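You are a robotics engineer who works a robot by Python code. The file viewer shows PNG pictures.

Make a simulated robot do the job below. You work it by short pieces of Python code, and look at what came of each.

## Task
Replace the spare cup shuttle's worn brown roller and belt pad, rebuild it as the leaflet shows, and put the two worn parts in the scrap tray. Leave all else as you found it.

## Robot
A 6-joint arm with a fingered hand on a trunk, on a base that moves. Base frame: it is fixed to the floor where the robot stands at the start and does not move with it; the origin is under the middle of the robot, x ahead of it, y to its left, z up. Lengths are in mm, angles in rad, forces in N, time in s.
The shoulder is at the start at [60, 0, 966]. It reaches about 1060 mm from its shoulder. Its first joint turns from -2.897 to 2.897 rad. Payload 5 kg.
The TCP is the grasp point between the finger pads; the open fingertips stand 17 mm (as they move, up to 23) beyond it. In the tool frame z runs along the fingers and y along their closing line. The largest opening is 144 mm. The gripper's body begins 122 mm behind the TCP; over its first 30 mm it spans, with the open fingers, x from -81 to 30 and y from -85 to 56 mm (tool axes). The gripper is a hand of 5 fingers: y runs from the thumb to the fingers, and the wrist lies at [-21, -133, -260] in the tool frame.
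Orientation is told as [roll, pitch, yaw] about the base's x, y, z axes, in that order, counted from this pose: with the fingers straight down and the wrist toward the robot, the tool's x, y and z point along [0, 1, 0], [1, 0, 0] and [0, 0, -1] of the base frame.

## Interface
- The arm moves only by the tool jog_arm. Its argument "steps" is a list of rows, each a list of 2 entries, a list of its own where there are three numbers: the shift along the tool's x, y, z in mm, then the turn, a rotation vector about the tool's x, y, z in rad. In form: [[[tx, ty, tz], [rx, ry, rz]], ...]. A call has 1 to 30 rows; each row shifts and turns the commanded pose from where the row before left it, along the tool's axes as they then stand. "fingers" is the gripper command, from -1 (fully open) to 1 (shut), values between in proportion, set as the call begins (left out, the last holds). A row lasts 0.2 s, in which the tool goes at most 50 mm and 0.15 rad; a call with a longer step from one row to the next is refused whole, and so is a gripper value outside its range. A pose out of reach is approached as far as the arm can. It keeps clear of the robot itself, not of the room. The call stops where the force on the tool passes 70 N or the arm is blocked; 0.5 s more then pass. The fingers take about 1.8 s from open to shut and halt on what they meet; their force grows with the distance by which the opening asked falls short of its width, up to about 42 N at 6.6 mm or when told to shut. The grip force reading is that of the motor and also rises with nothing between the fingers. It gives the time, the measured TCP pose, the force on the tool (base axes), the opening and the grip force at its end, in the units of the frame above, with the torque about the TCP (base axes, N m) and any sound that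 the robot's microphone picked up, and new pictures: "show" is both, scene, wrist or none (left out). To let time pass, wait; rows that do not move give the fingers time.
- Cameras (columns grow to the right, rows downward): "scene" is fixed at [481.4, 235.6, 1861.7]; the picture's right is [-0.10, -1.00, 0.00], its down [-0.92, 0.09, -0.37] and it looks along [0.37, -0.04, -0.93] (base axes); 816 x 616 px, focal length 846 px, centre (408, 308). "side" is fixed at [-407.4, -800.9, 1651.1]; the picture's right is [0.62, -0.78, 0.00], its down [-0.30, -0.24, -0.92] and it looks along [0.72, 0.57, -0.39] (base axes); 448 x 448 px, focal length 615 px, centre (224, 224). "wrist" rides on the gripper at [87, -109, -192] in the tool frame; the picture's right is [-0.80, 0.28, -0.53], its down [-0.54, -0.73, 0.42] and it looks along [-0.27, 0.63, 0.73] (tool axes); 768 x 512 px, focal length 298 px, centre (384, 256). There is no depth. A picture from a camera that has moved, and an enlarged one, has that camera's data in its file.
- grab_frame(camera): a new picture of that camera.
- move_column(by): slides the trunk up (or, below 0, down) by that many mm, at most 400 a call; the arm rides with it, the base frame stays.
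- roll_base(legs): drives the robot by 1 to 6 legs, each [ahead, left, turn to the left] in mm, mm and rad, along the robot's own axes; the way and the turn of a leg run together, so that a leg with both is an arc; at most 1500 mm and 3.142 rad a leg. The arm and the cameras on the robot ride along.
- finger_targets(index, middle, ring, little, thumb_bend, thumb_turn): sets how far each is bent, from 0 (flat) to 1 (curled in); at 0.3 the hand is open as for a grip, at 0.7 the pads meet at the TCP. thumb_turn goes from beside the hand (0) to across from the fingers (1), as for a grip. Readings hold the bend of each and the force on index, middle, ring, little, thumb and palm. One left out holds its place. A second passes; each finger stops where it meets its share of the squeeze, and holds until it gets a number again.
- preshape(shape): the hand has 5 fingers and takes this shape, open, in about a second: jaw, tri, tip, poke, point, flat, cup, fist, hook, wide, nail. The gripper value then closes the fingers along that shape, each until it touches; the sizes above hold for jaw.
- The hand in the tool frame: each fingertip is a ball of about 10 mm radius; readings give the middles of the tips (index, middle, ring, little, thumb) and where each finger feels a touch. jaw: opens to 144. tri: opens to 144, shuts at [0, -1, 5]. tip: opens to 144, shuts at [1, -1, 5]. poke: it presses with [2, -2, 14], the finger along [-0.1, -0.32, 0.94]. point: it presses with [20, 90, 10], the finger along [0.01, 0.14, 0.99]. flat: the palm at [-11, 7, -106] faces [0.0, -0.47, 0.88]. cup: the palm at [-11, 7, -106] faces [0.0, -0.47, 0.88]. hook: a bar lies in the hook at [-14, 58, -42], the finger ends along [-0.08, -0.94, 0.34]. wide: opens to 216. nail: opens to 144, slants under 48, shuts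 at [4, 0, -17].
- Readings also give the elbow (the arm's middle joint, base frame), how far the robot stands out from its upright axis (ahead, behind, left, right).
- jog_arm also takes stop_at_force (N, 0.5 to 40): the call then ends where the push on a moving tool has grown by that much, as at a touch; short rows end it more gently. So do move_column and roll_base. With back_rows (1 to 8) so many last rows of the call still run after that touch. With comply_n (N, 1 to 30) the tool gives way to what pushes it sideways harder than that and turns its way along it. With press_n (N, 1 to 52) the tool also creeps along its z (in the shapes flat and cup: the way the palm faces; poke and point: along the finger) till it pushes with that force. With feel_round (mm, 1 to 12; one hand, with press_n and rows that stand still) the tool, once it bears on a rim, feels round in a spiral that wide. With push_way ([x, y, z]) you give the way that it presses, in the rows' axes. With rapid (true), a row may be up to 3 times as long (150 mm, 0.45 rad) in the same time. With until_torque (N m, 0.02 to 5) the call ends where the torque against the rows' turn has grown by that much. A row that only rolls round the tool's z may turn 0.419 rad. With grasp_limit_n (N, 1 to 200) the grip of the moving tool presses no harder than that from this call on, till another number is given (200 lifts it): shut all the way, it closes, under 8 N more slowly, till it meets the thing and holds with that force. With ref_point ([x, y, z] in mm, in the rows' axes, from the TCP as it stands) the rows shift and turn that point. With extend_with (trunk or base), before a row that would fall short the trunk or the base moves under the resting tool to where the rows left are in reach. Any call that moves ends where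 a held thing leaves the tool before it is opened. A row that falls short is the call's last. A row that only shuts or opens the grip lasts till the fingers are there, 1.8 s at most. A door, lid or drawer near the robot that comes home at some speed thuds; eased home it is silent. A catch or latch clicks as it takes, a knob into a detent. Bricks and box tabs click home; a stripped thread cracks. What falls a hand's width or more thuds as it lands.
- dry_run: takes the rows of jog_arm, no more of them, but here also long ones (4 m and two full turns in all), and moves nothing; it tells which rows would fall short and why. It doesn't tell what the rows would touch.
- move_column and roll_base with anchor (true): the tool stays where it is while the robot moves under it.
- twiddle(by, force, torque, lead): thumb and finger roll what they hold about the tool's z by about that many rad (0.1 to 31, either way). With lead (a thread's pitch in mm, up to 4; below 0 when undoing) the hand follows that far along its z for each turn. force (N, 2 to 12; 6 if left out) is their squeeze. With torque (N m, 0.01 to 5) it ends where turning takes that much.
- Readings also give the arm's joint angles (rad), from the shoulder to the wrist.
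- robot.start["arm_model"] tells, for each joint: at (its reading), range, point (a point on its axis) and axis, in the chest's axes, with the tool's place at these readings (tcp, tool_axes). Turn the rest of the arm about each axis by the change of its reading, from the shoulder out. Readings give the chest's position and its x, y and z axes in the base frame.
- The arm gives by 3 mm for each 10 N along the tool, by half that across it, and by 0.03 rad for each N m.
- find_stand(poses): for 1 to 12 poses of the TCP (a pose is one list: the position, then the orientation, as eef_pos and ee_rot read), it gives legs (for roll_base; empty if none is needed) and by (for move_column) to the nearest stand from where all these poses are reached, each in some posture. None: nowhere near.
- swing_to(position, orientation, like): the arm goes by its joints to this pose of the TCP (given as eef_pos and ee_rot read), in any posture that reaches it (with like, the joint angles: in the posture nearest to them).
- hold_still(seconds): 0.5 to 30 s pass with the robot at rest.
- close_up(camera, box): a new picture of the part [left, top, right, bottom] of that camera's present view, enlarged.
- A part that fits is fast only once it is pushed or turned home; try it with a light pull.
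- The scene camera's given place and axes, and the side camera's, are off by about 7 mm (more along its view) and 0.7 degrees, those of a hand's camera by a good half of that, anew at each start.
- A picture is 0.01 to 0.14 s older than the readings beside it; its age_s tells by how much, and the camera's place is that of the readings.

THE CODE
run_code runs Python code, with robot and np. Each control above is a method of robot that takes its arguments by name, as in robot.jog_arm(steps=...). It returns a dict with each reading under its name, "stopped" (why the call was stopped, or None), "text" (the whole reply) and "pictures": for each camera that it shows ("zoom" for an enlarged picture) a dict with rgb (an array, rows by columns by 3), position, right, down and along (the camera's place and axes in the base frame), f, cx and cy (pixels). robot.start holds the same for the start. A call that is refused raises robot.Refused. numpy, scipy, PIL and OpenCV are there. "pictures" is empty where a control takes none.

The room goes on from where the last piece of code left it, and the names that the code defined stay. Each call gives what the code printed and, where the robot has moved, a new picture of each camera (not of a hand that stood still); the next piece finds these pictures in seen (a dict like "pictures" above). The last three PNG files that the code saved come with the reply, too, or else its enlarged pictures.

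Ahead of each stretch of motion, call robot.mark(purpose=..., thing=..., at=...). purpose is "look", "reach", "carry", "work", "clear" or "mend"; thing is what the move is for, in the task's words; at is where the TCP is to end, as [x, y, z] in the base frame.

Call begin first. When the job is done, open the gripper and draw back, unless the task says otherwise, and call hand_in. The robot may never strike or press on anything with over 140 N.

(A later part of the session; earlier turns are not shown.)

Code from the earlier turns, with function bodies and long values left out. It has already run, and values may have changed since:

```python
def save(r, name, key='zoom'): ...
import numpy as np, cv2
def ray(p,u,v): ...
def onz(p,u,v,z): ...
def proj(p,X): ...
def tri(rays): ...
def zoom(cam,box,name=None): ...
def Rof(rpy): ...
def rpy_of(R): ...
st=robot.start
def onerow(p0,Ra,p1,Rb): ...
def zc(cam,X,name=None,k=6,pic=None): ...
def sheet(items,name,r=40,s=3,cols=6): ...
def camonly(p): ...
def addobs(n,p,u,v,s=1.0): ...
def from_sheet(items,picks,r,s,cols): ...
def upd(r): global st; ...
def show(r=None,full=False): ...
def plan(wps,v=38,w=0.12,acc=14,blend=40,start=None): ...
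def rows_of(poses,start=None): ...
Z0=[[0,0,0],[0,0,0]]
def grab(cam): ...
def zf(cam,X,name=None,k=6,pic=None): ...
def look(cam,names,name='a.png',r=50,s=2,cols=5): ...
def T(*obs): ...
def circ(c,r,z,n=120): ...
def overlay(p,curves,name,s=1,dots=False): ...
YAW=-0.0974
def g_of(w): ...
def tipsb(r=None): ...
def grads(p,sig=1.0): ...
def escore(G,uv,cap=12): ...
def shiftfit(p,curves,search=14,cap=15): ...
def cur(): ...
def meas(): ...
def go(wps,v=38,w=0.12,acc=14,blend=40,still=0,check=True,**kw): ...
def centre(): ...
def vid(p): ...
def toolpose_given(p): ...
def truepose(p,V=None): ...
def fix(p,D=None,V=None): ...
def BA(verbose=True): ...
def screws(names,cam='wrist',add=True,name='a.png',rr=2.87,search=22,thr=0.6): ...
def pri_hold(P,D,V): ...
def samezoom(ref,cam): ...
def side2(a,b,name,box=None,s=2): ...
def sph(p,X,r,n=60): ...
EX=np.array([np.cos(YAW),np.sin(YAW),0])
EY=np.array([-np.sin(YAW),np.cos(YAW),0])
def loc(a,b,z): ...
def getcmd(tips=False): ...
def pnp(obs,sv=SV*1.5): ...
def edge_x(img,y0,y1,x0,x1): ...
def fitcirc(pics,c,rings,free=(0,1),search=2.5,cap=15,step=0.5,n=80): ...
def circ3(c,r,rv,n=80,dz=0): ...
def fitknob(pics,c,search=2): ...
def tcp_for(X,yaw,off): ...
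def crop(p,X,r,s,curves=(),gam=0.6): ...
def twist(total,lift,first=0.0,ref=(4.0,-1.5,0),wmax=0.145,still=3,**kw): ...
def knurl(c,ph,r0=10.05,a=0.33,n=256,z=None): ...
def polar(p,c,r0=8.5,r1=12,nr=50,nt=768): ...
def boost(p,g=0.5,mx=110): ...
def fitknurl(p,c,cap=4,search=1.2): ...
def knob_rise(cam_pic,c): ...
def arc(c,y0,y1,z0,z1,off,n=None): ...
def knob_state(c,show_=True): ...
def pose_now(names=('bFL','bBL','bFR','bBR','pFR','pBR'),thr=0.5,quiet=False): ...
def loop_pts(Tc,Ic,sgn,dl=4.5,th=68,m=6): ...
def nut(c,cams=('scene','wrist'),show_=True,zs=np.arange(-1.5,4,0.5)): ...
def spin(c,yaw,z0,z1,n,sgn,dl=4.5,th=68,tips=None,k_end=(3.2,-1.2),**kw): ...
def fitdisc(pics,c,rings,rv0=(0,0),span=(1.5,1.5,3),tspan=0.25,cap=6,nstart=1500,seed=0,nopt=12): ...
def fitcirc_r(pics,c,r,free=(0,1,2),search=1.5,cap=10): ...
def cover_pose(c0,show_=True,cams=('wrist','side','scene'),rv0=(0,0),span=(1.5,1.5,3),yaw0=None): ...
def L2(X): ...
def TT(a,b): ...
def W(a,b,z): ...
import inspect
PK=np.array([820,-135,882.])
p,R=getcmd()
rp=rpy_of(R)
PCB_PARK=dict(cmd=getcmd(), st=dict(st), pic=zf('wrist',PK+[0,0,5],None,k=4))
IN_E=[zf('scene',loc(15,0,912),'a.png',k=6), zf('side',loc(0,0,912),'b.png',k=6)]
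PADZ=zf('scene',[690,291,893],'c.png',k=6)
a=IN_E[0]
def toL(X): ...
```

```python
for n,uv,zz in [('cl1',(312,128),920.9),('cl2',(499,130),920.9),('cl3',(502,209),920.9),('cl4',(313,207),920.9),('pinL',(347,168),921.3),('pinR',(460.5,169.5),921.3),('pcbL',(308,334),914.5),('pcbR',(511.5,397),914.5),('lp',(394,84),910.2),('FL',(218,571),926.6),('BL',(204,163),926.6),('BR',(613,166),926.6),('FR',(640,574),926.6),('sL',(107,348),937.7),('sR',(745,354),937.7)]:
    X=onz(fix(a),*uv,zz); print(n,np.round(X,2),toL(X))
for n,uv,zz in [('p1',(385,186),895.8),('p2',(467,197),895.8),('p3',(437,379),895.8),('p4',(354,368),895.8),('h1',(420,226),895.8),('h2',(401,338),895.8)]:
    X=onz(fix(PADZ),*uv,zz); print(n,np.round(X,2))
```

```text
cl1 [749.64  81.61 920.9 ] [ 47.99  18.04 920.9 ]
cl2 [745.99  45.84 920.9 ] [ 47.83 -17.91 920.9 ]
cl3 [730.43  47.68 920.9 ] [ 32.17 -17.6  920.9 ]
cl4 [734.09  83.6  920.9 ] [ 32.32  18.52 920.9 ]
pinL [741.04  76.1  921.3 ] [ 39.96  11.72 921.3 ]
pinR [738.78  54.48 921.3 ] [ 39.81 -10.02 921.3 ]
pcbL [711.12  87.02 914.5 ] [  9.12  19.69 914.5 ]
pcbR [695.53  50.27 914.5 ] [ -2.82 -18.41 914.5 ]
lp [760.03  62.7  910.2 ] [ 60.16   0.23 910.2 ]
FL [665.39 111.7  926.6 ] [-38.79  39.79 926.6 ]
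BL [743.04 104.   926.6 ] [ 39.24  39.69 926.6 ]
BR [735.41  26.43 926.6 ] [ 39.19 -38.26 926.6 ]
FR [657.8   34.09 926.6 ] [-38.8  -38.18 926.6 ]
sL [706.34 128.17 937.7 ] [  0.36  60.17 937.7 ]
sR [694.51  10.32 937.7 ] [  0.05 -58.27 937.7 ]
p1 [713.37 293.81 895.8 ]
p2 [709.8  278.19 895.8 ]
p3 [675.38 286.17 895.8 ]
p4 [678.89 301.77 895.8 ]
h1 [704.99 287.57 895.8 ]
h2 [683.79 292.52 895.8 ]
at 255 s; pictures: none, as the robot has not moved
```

```python
robot.mark(purpose='clear',thing='sensor board',at=[820,-135,925])
r=upd(robot.jog_arm(steps=[Z0]*4,fingers=g_of(18))); show(r)
p,R=getcmd(); rp=rpy_of(R)
CL=loc(39.7,0.5,920.9)
H=tcp_for([CL[0],CL[1],922.],YAW,(3.5,-1))
robot.mark(purpose='reach',thing='brass clamp',at=[float(H[0]),float(H[1]),910.5])
r=go([(p+[0,0,50],rp),([790,-60,962],[0,0,-0.9]),(H+[0,0,34],[0,0,YAW]),(H+[0,0,1],[0,0,YAW])],blend=22)
t,Rr=pose_now(); print(t,H)
z=zf('wrist',CL,'w.png',k=4)
s=zf('scene',PK+[0,0,5],'c.png',k=6)
```

```text
t 256.5 pos [818.1, -135.5, 884.4] rot [-0.001, -0.004, -1.27] F [0.6, -0.3, 0.3] T [0.0, 0.01, 0.0] w 17.7 gf 0.2 stop None
  ff [0.0, 0.1, 0.0, 0.0, 0.1, 0.0] tips [[4.1, 20.1, -15.6], [-12.6, -6.2, -68.5], [-35.4, -9.7, -78.9], [-52.0, -11.4, -89.4], [2.8, -20.5, -17.4]]
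t 259.7 pos [740.0, 61.9, 922.3] rot [0.001, 0.001, -0.099] F [-0.1, -0.6, -0.2] T [0.0, -0.01, 0.01] w 17.9 gf 0.0 stop None
  ff [0.0, 0.1, 0.0, 0.0, 0.1, 0.0] tips [[4.1, 20.1, -15.6], [-12.4, -6.6, -66.5], [-34.7, -9.9, -78.4], [-52.0, -11.7, -87.9], [2.8, -20.5, -17.4]]
['bFL', 'bBL', 'pBR'] true [740.45  62.9  923.  ] [0.0008, 0.0006, -0.1006] corr [ 1.27 -0.57  0.07] rms 0.11
[740.45  62.9  923.  ] [740.34  61.38 922.  ]
at 260 s; pictures: scene, wrist, side, w.png, c.png
```

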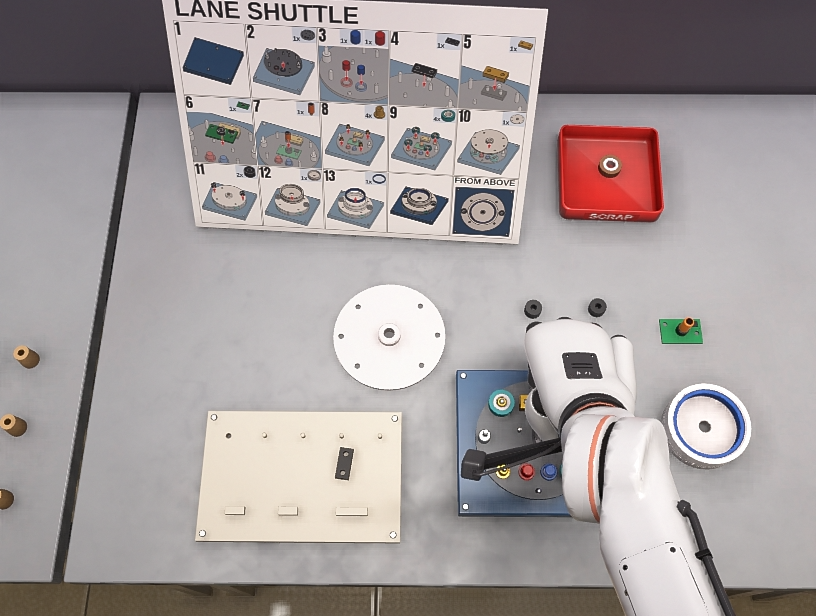

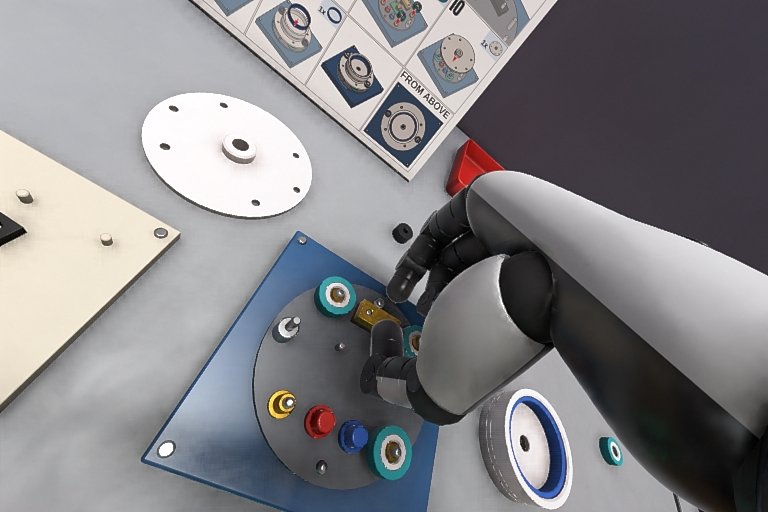

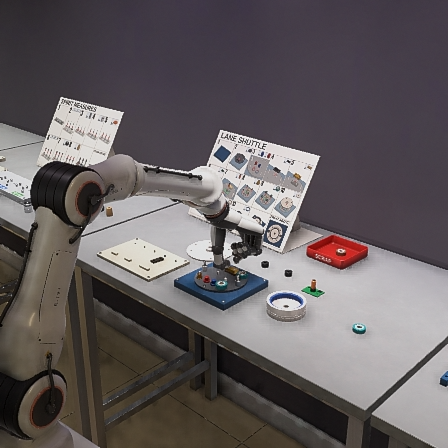

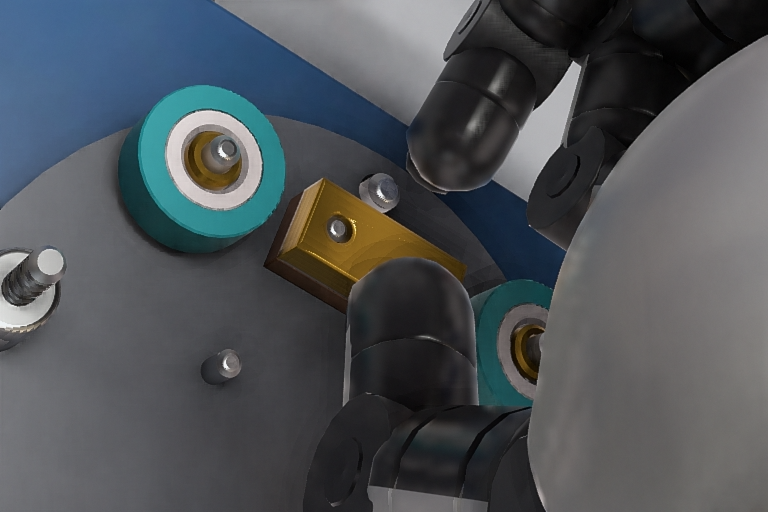

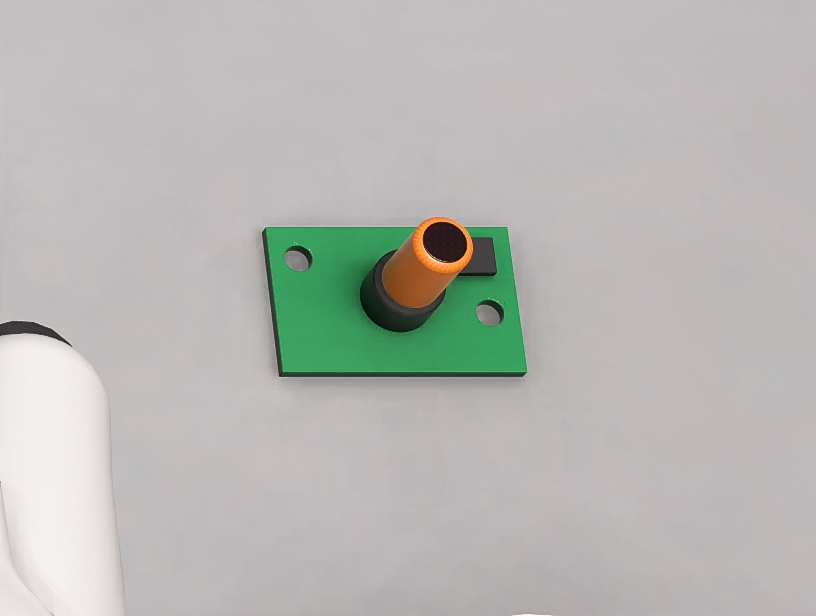

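```python
PCB_PARK['scene']=s
IN_F=z
for n,uw,us in [('pinL',(338,229),(347,168)),('pcbL',(231,360),(308,334)),('lp',(386,190),(394,84)),('BL',(228,149),(204,163)),('sL',(49,263),(107,348))]:
    try:
        X=tri([(fix(z),*uw),(fix(IN_E[0]),*us)])
    except Exception as e:
        print(e); break
    print(n,X)
```

```text
too many values to unpack (expected 2)
at 260 s; pictures: none, as the robot has not moved
```

```python
def tri2(*obs):
    X,e=tri([ray(fix(p),*uv) for p,uv in obs]); return X,e
for n,uw,us in [('pinL',(338,229),(347,168)),('pcbL',(231,360),(308,334)),('lp',(386,190),(394,84)),('BL',(228,149),(204,163)),('sL',(49,263),(107,348))]:
    X,e=tri2((z,uw),(IN_E[0],us)); print(n,np.round(X,2),toL(X),np.round(e,2))
def aim(true_target,t_now):
    """command that should bring the true TCP to true_target"""
    return getcmd()[0]+(np.array(true_target)-t_now)
c=aim([H[0],H[1],910.3],t); print(c,getcmd()[0])
r=go([(c+[0,0,6],[0,0,YAW]),(c,[0,0,YAW])],v=5,acc=4,blend=2,stop_at_force=4)
t,Rr=pose_now()
z=zf('wrist',CL,'w.png',k=4)
```

```text
pinL [741.1   75.83 920.48] [ 40.05  11.46 920.48] [0.21 0.21]
pcbL [710.95  87.26 915.67] [  8.93  19.91 915.67] [0.13 0.13]
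lp [760.11  62.4  909.37] [ 60.27  -0.05 909.37] [0.21 0.21]
BL [742.95 103.8  926.52] [ 39.17  39.48 926.52] [0.22 0.22]
sL [706.49 127.91 936.72] [  0.54  59.92 936.72] [0.17 0.17]
[740.29  59.97 909.3 ] [740.4  61.5 922. ]
t 260.8 pos [739.0, 59.1, 909.7] rot [0.001, 0.002, -0.099] F [-0.4, -0.6, 0.8] T [0.01, 0.01, 0.01] w 17.9 gf 0.0 stop None
  ff [0.0, 0.0, 0.0, 0.0, 0.1, 0.0] tips [[4.1, 20.1, -15.6], [-12.4, -6.6, -66.5], [-34.7, -9.9, -78.4], [-52.0, -11.7, -87.9], [2.8, -20.5, -17.4]]
['bFL', 'bBL', 'pBR'] true [739.64  60.34 910.57] [-0.0032, -0.0014, -0.1001] corr [-0.41  0.3   0.48] rms 0.44
at 261 s; pictures: scene, wrist, side, w.png
```

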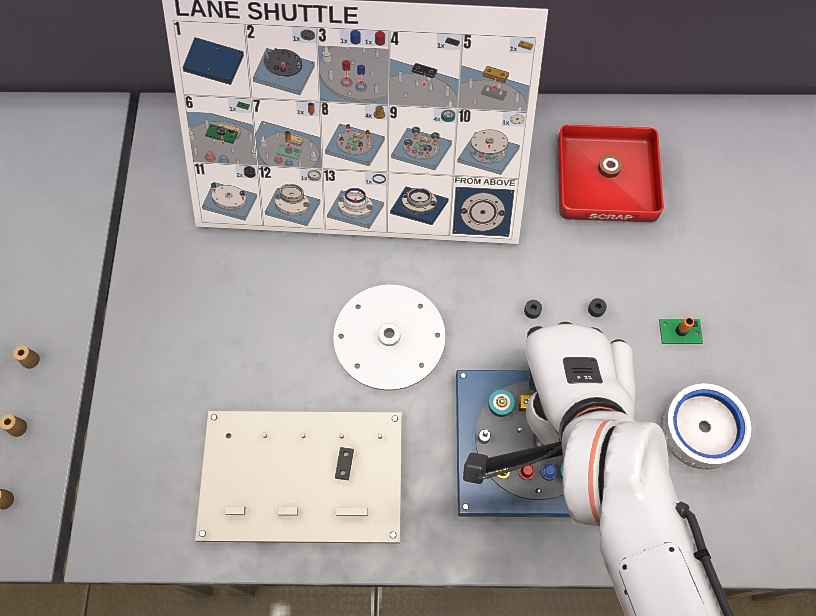

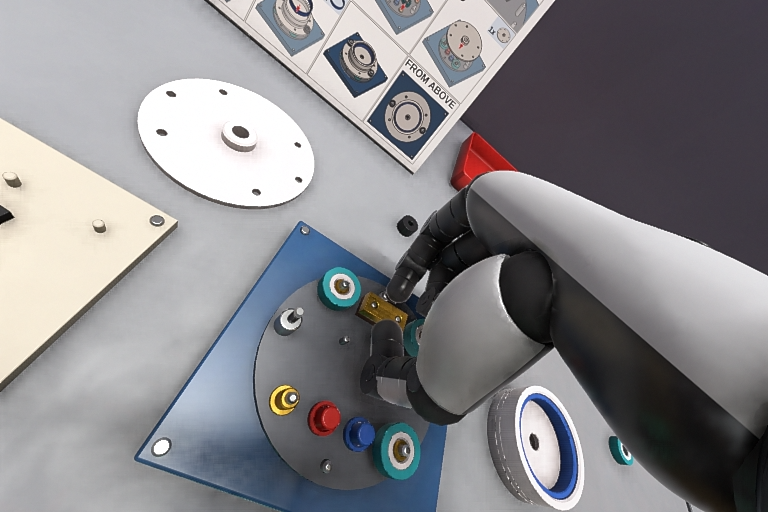

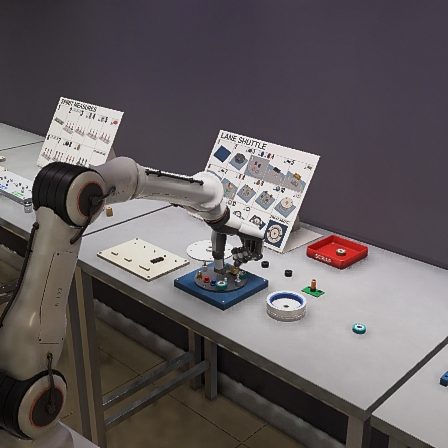

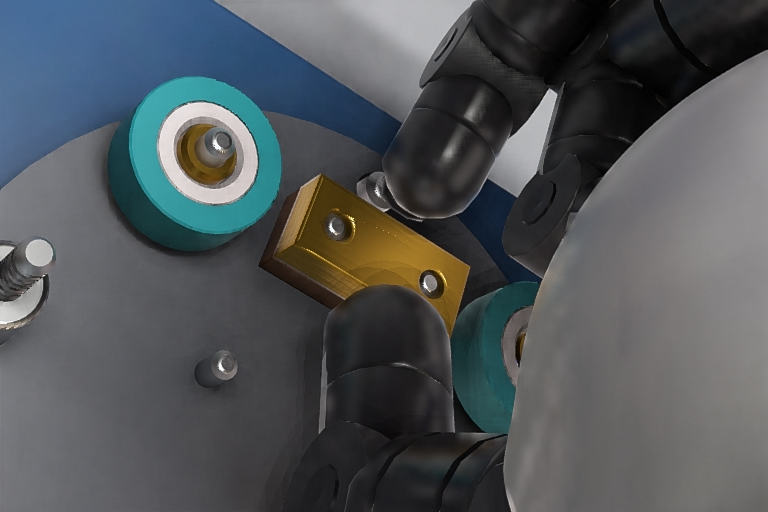

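```python
PRE=z
r=upd(robot.jog_arm(steps=[Z0]*7,fingers=1.0,grasp_limit_n=10)); show(r); print(r['touch'])
t,Rr=pose_now()
z=zf('wrist',CL,'w.png',k=6)
print('clamp centre in tool',Rr.T@(np.array([739.95,65.15,920.9])-t))
```

```text
t 263.0 pos [738.8, 59.3, 909.4] rot [0.001, 0.001, -0.101] F [0.2, -0.5, 0.2] T [0.01, -0.02, 0.03] w 8.6 gf 10.1 stop None
  ff [9.2, 0.0, 0.0, 0.1, 8.2, 0.0] tips [[3.6, 14.2, -14.9], [-12.0, -3.1, -83.1], [-35.3, -7.6, -93.2], [-51.3, -6.6, -100.1], [2.1, -16.6, -17.3]]
[[0.2, 6.8, -7.5], None, None, None, [-2.0, -9.0, -7.3]]
['bFL', 'bBL', 'pBR'] true [739.86  60.42 910.61] [-0.0001, -0.0006, -0.1009] corr [-0.34  0.25  0.01] rms 1.99
clamp centre in tool [  4.71  -0.38 -10.29]
at 264 s; pictures: scene, wrist, side, w.png
```

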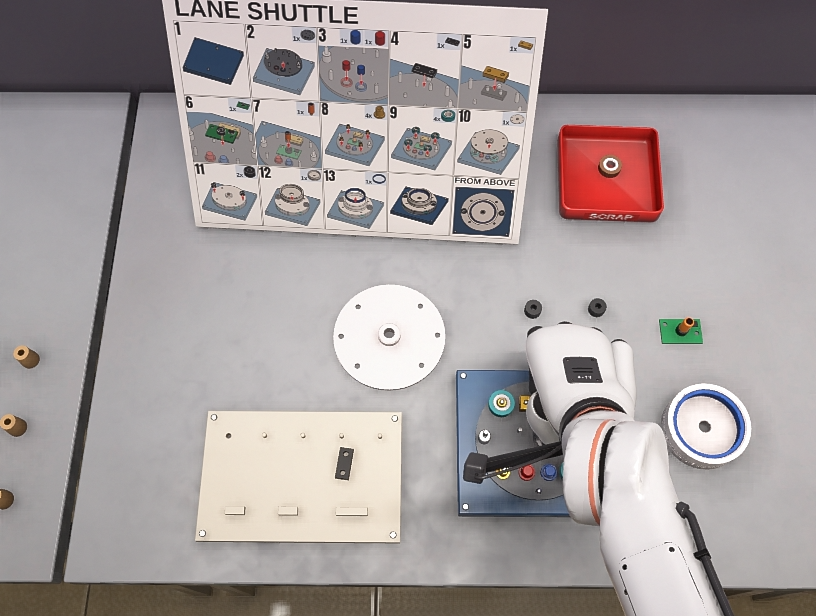

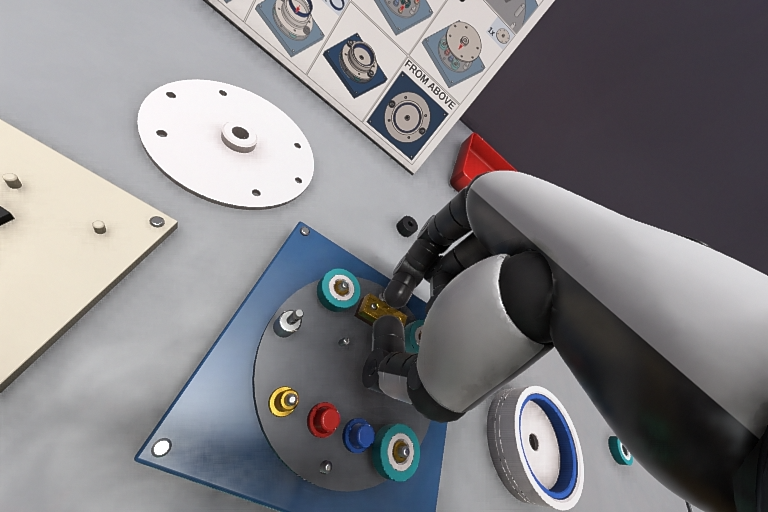

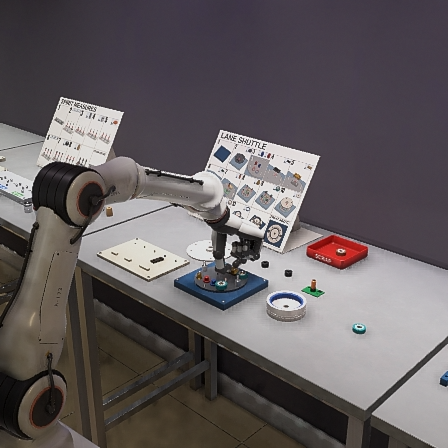

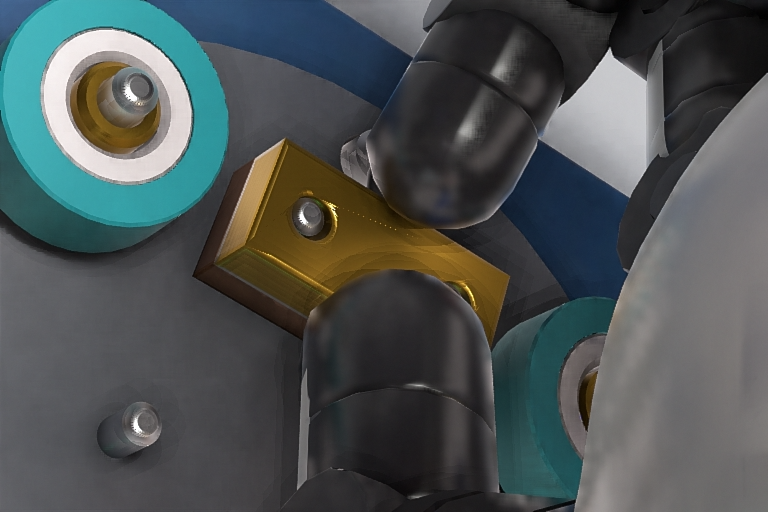

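```python
CL_GRIP=dict(true=(t,Rr),cmd=getcmd(),pic=z)
robot.mark(purpose='carry',thing='brass clamp',at=[850,105,880])
p,R=getcmd(); rp=rpy_of(R)
r=go([(p+[0,0,15],rp)],v=3,acc=2,stop_at_force=5); print(r['touch'])
t,Rr=pose_now()
z=zf('wrist',CL+[0,0,15],'w.png',k=6)
```

```text
t 265.6 pos [739.7, 59.6, 923.4] rot [0.001, 0.001, -0.099] F [-0.4, 1.0, -4.0] T [0.0, -0.02, 0.04] w 7.7 gf 9.6 stop None
  ff [7.3, 0.1, 0.0, 0.0, 7.9, 0.1] tips [[3.6, 14.2, -14.9], [-12.0, -3.1, -83.1], [-35.3, -7.6, -93.2], [-51.3, -6.6, -100.1], [4.4, -16.9, -18.3]]
[[-1.8, 7.5, -7.1], None, None, None, [-2.2, -9.1, -7.1]]
['bFL', 'bBL', 'pBR'] true [740.02  60.29 924.6 ] [0.0015, 0.0011, -0.1004] corr [-0.33  0.34  0.11] rms 0.2
at 266 s; pictures: scene, wrist, side, w.png
```

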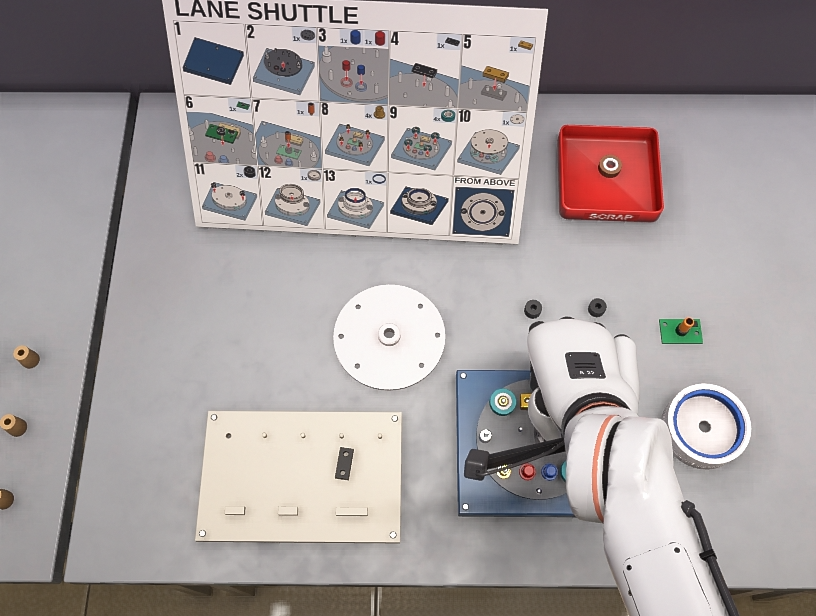

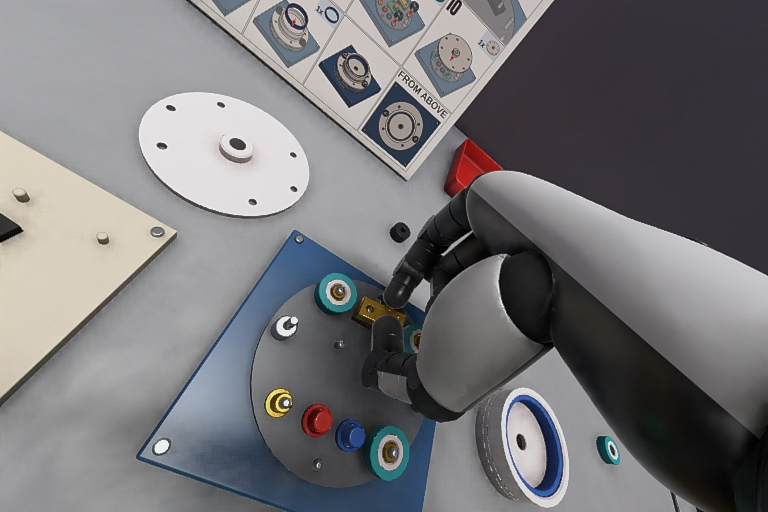

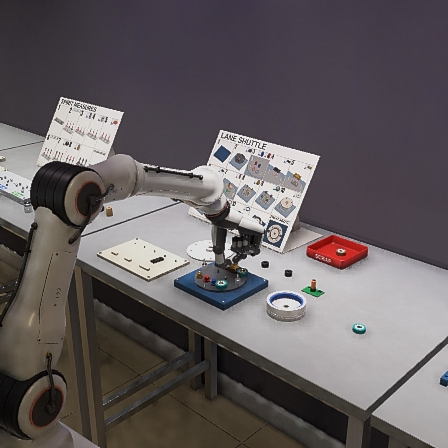

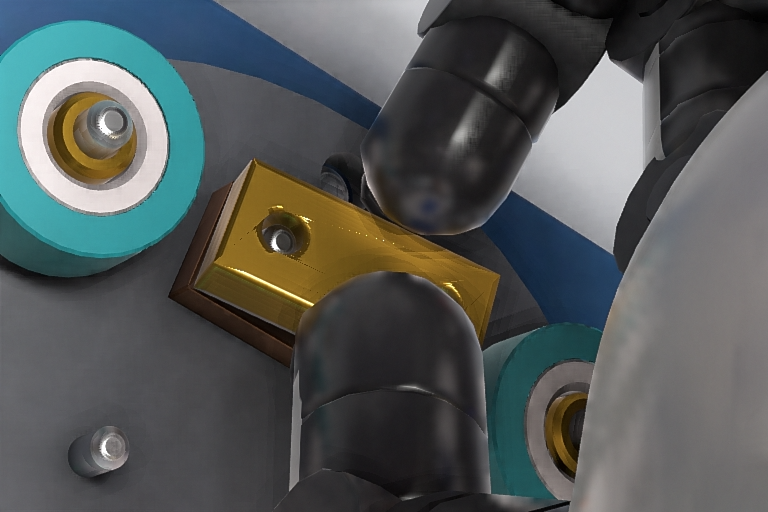

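```python
b=zf('side',loc(0,0,912),'b.png',k=6)
a=zf('scene',loc(-10,20,912),'a.png',k=6)
w=zf('wrist',loc(0,0,912),'w.png',k=2.2)
```

```text
at 266 s; pictures: b.png, a.png, w.png
```

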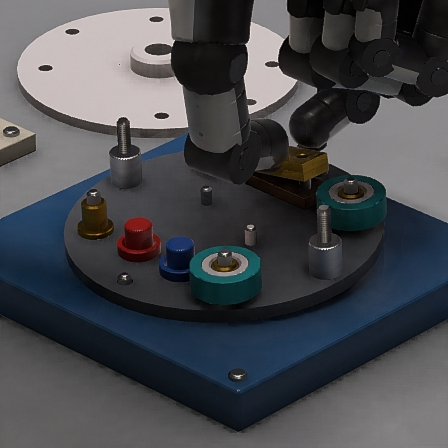

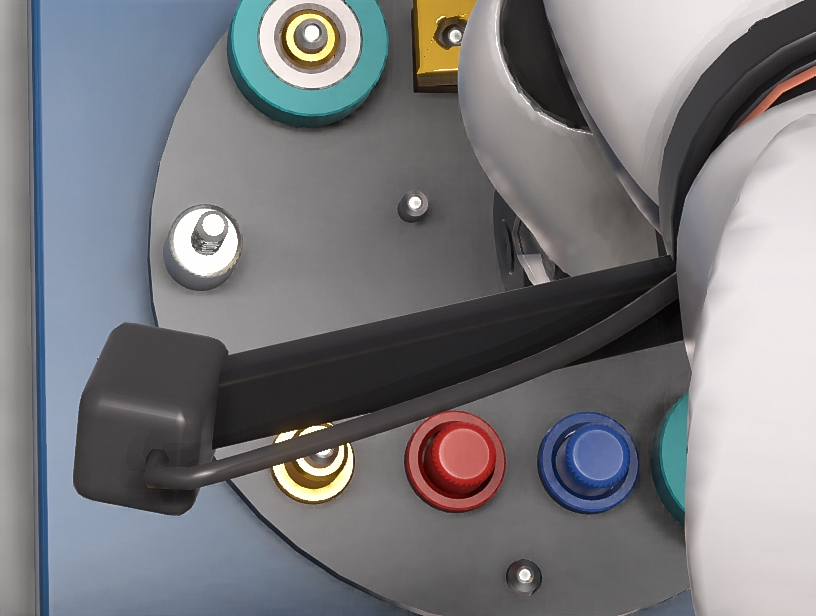

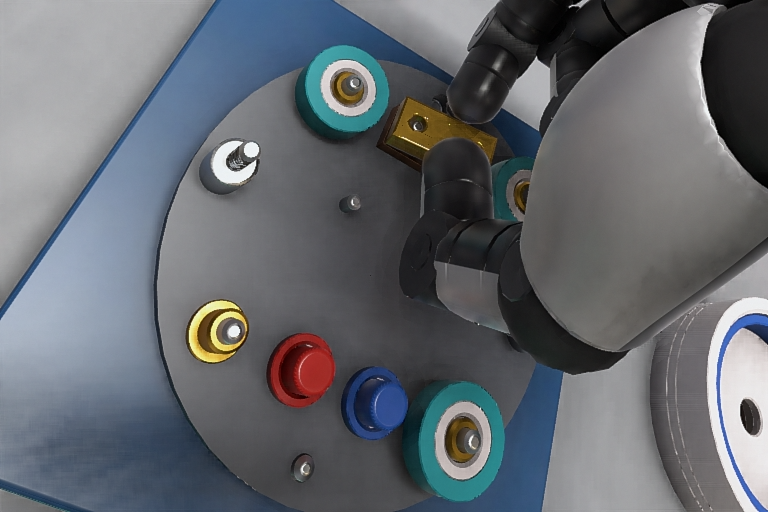

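```python
p0,R0=CL_GRIP['cmd']
robot.mark(purpose='mend',thing='brass clamp',at=[float(x) for x in p0])
r=go([(p0,rpy_of(R0))],v=2.5,acc=2,stop_at_force=9); print(r['touch'])
t,Rr=pose_now()
z=zf('wrist',CL,'w.png',k=6)
b=zf('side',loc(0,0,912),'b.png',k=6)
```

```text
t 267.2 pos [740.4, 59.7, 910.7] rot [0.001, 0.001, -0.099] F [-0.7, -1.6, 4.4] T [-0.01, 0.02, -0.02] w 7.6 gf 10.4 stop None
  ff [8.9, 0.1, 0.0, 0.0, 10.0, 0.0] tips [[3.6, 14.2, -14.9], [-12.0, -3.1, -83.1], [-35.8, -6.1, -93.7], [-51.3, -6.6, -100.1], [1.8, -16.9, -17.4]]
[[-1.6, 6.9, -6.5], None, None, None, [-3.3, -9.0, -6.8]]
['bFL', 'bBL', 'pBR'] true [740.75  60.4  912.65] [-0.0043, -0.0017, -0.0031] corr [-0.4  -0.13 -0.1 ] rms 0.39
at 267 s; pictures: scene, wrist, side, w.png, b.png
```

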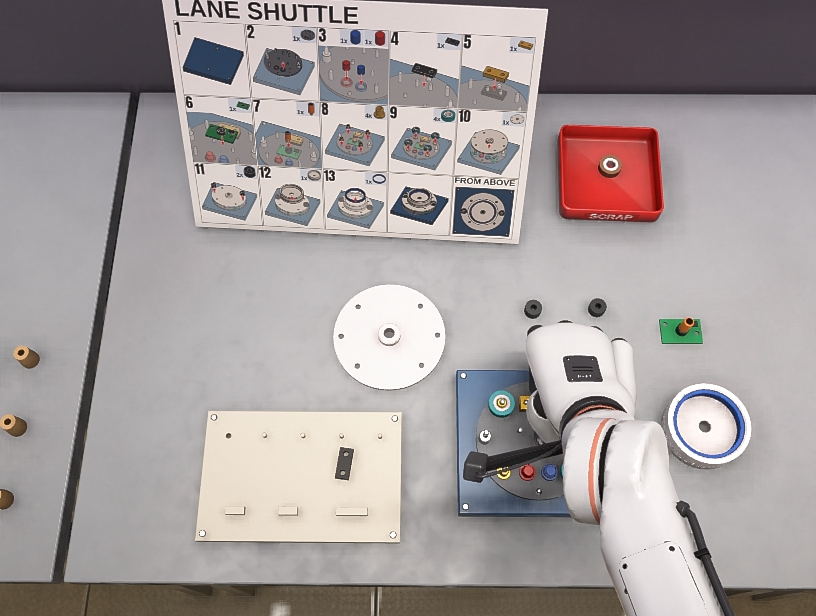

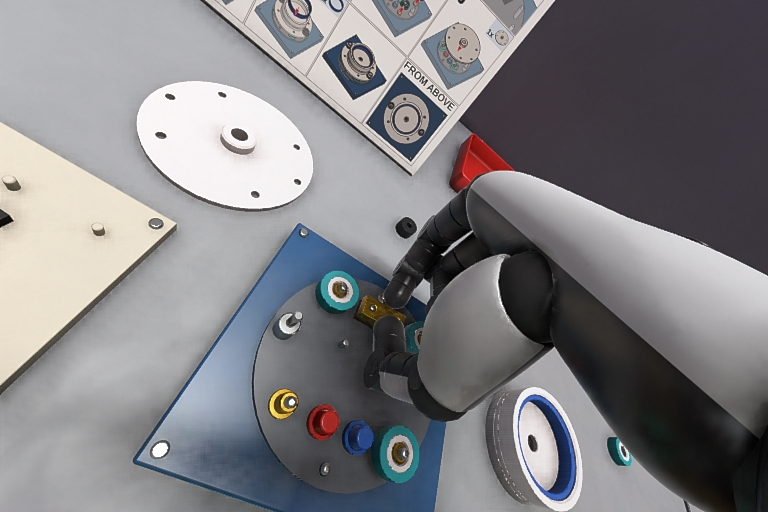

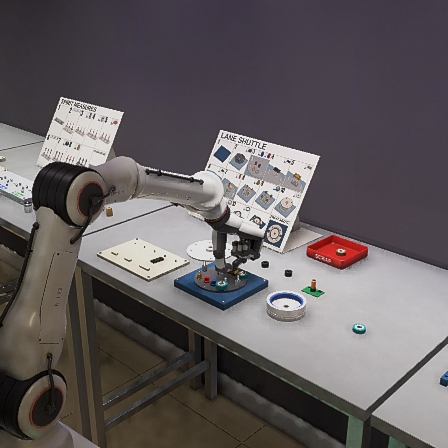

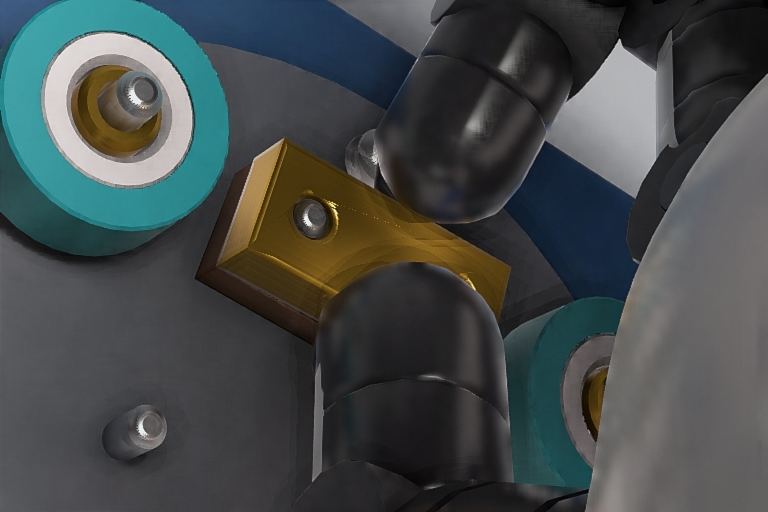

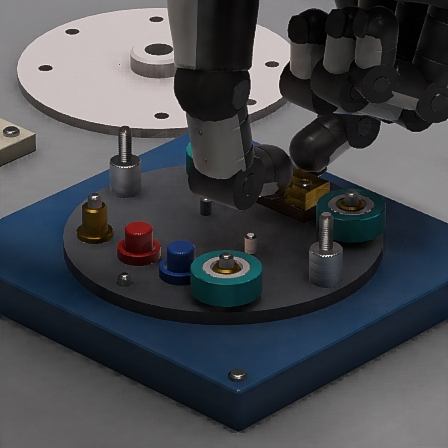

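```python
print(t,rpy_of(Rr))
def rect(c,yaw,hx,hy,n=24,z=None):
    """edges of a rectangle centred at c; hx along yaw direction"""
    ex=np.array([np.cos(yaw),np.sin(yaw),0]); ey=np.array([-np.sin(yaw),np.cos(yaw),0]); c=np.array(c,float).copy()
    if z is not None: c[2]=z
    s=np.linspace(-1,1,n)[:,None]
    return [c+hx*ex+s*hy*ey, c-hx*ex+s*hy*ey, c+hy*ey+s*hx*ex, c-hy*ey+s*hx*ex]
for n,uv,zz in [('pinL',(313,217),921.0),('c far left',(285,138),920.6),('c far right',(511,267),920.6),('pcbL',(150,425),915.3),('BL',(143,91),926.5)]:
    X=onz(fix(z),*uv,zz); print(n,np.round(X,2),toL(X),np.round(Rr.T@(X-t),2))
overlay(z,rect([739.95,65.15,920.9],YAW,7.9,18)+rect([739.95,65.15,912.3],YAW,7.9,18),'o.png',dots=True)
```

```text
[740.75  60.4  912.65] [-0. -0. -0.]
pinL [740.16  75.84 921.  ] [ 39.11  11.38 921.  ] [15.27 -2.12 -8.42]
c far left [748.66  82.06 920.6 ] [ 46.96  18.39 920.6 ] [22.31  5.71 -8.03]
c far right [746.57  46.18 920.6 ] [ 48.37 -17.52 920.6 ] [-13.59   7.23  -7.88]
pcbL [710.22  86.64 915.3 ] [  8.27  19.21 915.3 ] [ 23.04 -33.    -2.81]
BL [742.2  103.49 926.5 ] [ 38.45  39.1  926.5 ] [ 42.97  -2.85 -14.03]
at 267 s; pictures: o.png
```

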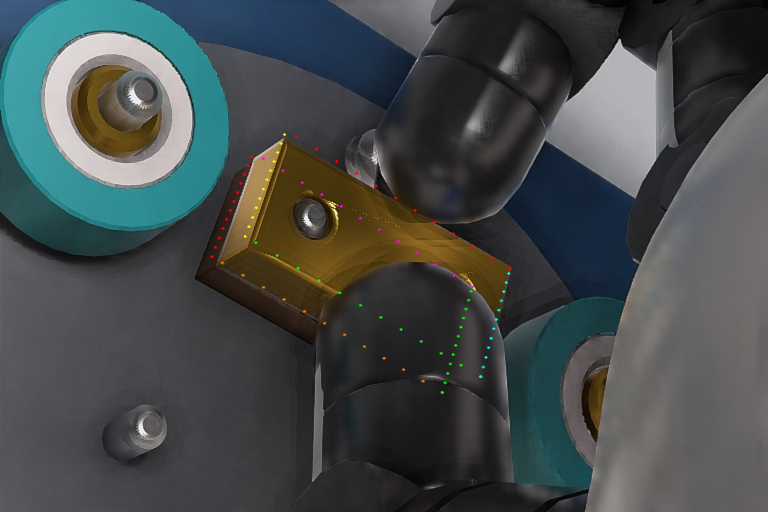

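```python
print(Rr, rpy_of(Rr), st['ee_rot'])
r=upd(robot.jog_arm(steps=[Z0]*3,fingers=g_of(14))); show(r)
p,R=getcmd(); rp=rpy_of(R)
tgt=p+R@np.array([6.7,-0.3,0])+[0,0,1.6]
r=go([(tgt,rp)],v=4,acc=3)
t,Rr=pose_now()
z=zf('wrist',CL,'w.png',k=6)
```

```text
[[ 0.1   0.99  0.  ]
 [ 0.99 -0.1  -0.  ]
 [-0.    0.   -1.  ]] [-0. -0. -0.] [0.001, 0.001, -0.099]
t 269.2 pos [740.2, 60.0, 910.6] rot [0.001, 0.001, -0.099] F [0.0, 0.6, -0.1] T [0.0, 0.0, -0.02] w 13.1 gf 0.1 stop None
  ff [0.0, 0.1, 0.1, 0.1, 0.0, 0.0] tips [[4.2, 17.7, -14.8], [-12.5, -4.9, -67.8], [-34.3, -9.7, -78.7], [-51.4, -11.8, -87.5], [2.4, -18.2, -16.9]]
t 270.1 pos [740.3, 66.6, 911.3] rot [0.001, 0.001, -0.101] F [0.0, 0.4, -0.5] T [0.0, 0.01, 0.01] w 13.1 gf 0.1 stop None
  ff [0.0, 0.0, 0.0, 0.1, 0.0, 0.0] tips [[4.2, 17.7, -14.8], [-12.5, -4.9, -67.8], [-34.3, -9.7, -78.7], [-51.4, -11.8, -87.5], [2.4, -18.2, -16.9]]
['bFL', 'bBL', 'pBR'] true [740.3   67.11 912.12] [-0.0033, -0.0012, -0.0034] corr [-0.43 -0.22  0.89] rms 0.84
at 270 s; pictures: scene, wrist, side, w.png
```

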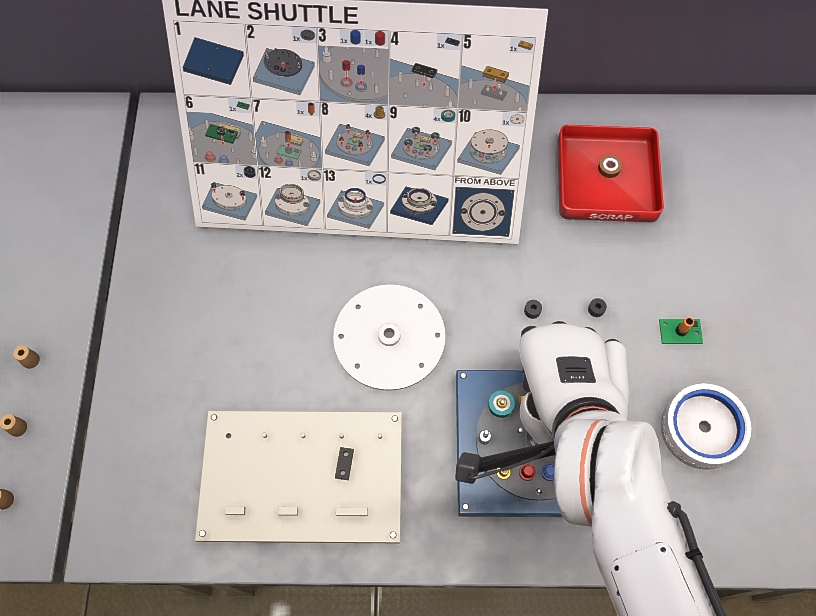

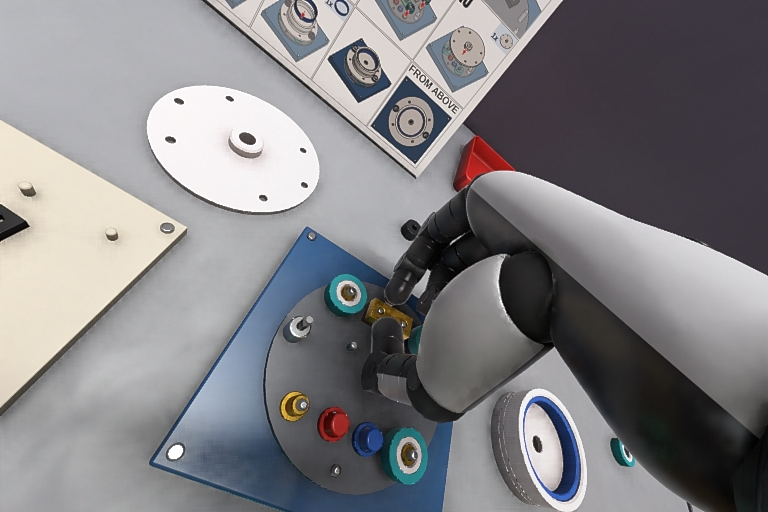

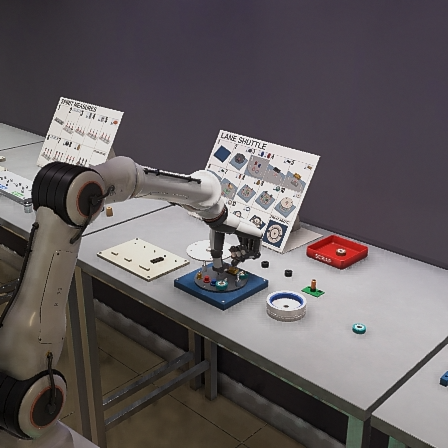

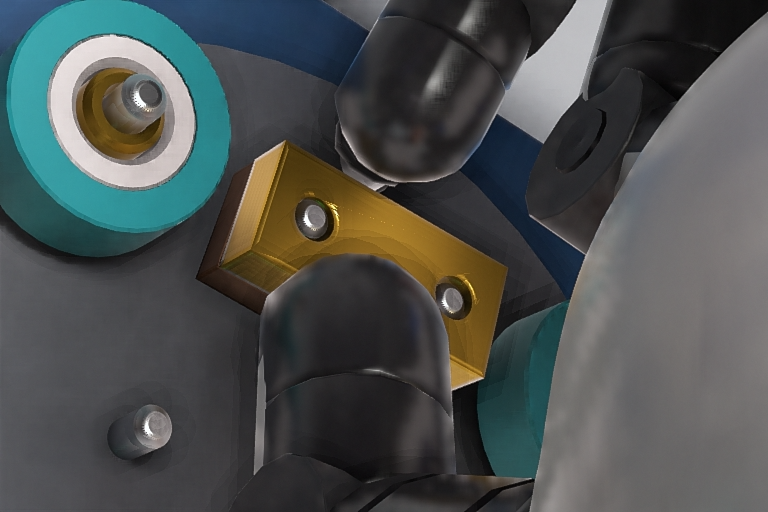

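```python
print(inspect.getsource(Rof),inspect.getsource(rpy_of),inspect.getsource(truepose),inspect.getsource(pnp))
R0=np.array([[0,1,0],[1,0,0],[0,0,-1.]])
import types
used=set()
for k,v in list(globals().items()):
    if isinstance(v,types.FunctionType):
        def names(co):
            s=set(co.co_names)
            for c_ in co.co_consts:
                if isinstance(c_,types.CodeType): s|=names(c_)
            return s
        used|={n_ for n_ in names(v.__code__) if n_ in globals() and not callable(globals()[n_]) and not isinstance(globals()[n_],types.ModuleType)}
print(sorted(used))
t,Rr=pose_now()
z=zf('wrist',CL,'w.png',k=6)
```

```text
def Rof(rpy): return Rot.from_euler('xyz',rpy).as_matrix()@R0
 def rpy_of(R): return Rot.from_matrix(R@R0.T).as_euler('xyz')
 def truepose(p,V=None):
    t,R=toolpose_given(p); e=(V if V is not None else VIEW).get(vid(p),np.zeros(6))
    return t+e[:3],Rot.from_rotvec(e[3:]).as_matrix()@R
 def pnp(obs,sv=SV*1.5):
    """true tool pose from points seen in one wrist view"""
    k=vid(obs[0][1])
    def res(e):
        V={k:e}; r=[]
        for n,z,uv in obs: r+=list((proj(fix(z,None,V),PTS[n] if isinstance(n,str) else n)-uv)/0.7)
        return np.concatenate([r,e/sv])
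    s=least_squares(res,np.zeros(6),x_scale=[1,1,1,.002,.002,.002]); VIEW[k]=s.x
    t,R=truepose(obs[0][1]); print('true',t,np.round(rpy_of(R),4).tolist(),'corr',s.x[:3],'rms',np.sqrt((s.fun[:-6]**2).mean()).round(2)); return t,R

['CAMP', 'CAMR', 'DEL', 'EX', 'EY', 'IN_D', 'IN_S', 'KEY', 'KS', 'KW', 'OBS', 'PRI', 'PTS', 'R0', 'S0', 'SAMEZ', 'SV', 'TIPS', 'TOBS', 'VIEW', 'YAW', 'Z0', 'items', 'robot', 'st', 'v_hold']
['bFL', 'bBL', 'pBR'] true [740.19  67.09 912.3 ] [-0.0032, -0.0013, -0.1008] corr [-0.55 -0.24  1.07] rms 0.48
at 270 s; pictures: w.png
```

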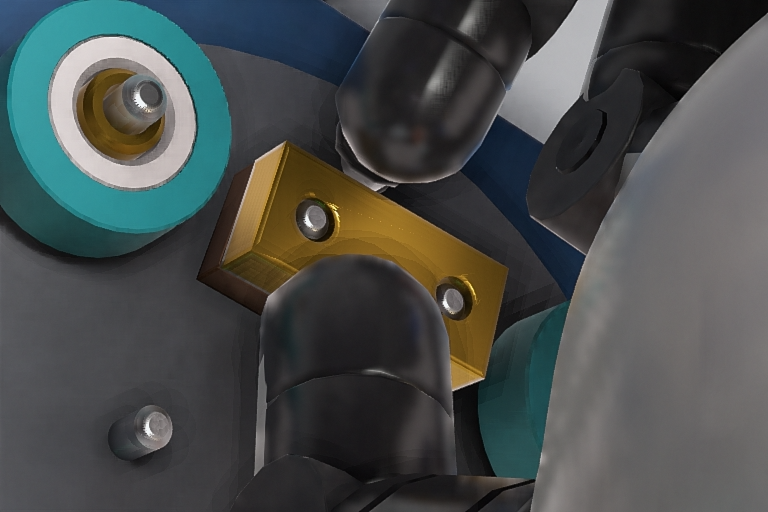

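```python
for n,uv,zz in [('pinL',(316,216),921.0),('pinR',(453,299),921.0),('c far left',(286,142),920.6),('c far right',(508,268),920.6),('c near right',(485,378),920.6),('pcbL',(156,425),915.3),('BL',(149,95),926.5)]:
    X=onz(fix(z),*uv,zz); print(n,np.round(X,2),toL(X),np.round(Rr.T@(X-t),2))
r=upd(robot.jog_arm(steps=[Z0]*6,fingers=1.0,grasp_limit_n=10)); show(r); print(r['touch'])
t,Rr=pose_now()
z=zf('wrist',CL,'w.png',k=6)
```

```text
pinL [740.53  75.62 921.  ] [ 39.5   11.19 921.  ] [ 8.49 -0.51 -8.72]
pinR [738.45  53.85 921.  ] [ 39.55 -10.67 921.  ] [-13.38  -0.39  -8.65]
c far left [748.36  81.9  920.6 ] [ 46.68  18.21 920.6 ] [15.53  6.65 -8.34]
c far right [746.38  46.05 920.6 ] [ 48.2  -17.67 920.6 ] [-20.34   8.29  -8.22]
c near right [730.54  46.91 920.6 ] [ 32.35 -18.35 920.6 ] [-21.07  -7.56  -8.24]
pcbL [710.21  86.73 915.3 ] [  8.24  19.3  915.3 ] [ 16.51 -31.8   -3.09]
BL [742.17 103.38 926.5 ] [ 38.43  38.98 926.5 ] [ 36.26  -1.66 -14.32]
t 272.1 pos [740.7, 66.9, 911.0] rot [0.001, 0.001, -0.101] F [0.1, 0.0, 0.2] T [0.0, -0.02, 0.02] w 7.9 gf 10.0 stop None
  ff [9.4, 0.0, 0.0, 0.0, 8.9, 0.0] tips [[5.1, 15.0, -14.9], [-12.7, -3.0, -83.1], [-36.3, -7.0, -92.4], [-52.0, -7.3, -100.0], [2.9, -17.4, -17.8]]
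[[-1.1, 7.2, -7.4], None, None, None, [-2.6, -9.6, -7.5]]
['bFL', 'bBL', 'pBR'] true [740.7   67.37 911.68] [0.0012, 0.0007, -0.1011] corr [-0.44 -0.26  0.79] rms 0.26
at 272 s; pictures: scene, wrist, side, w.png
```

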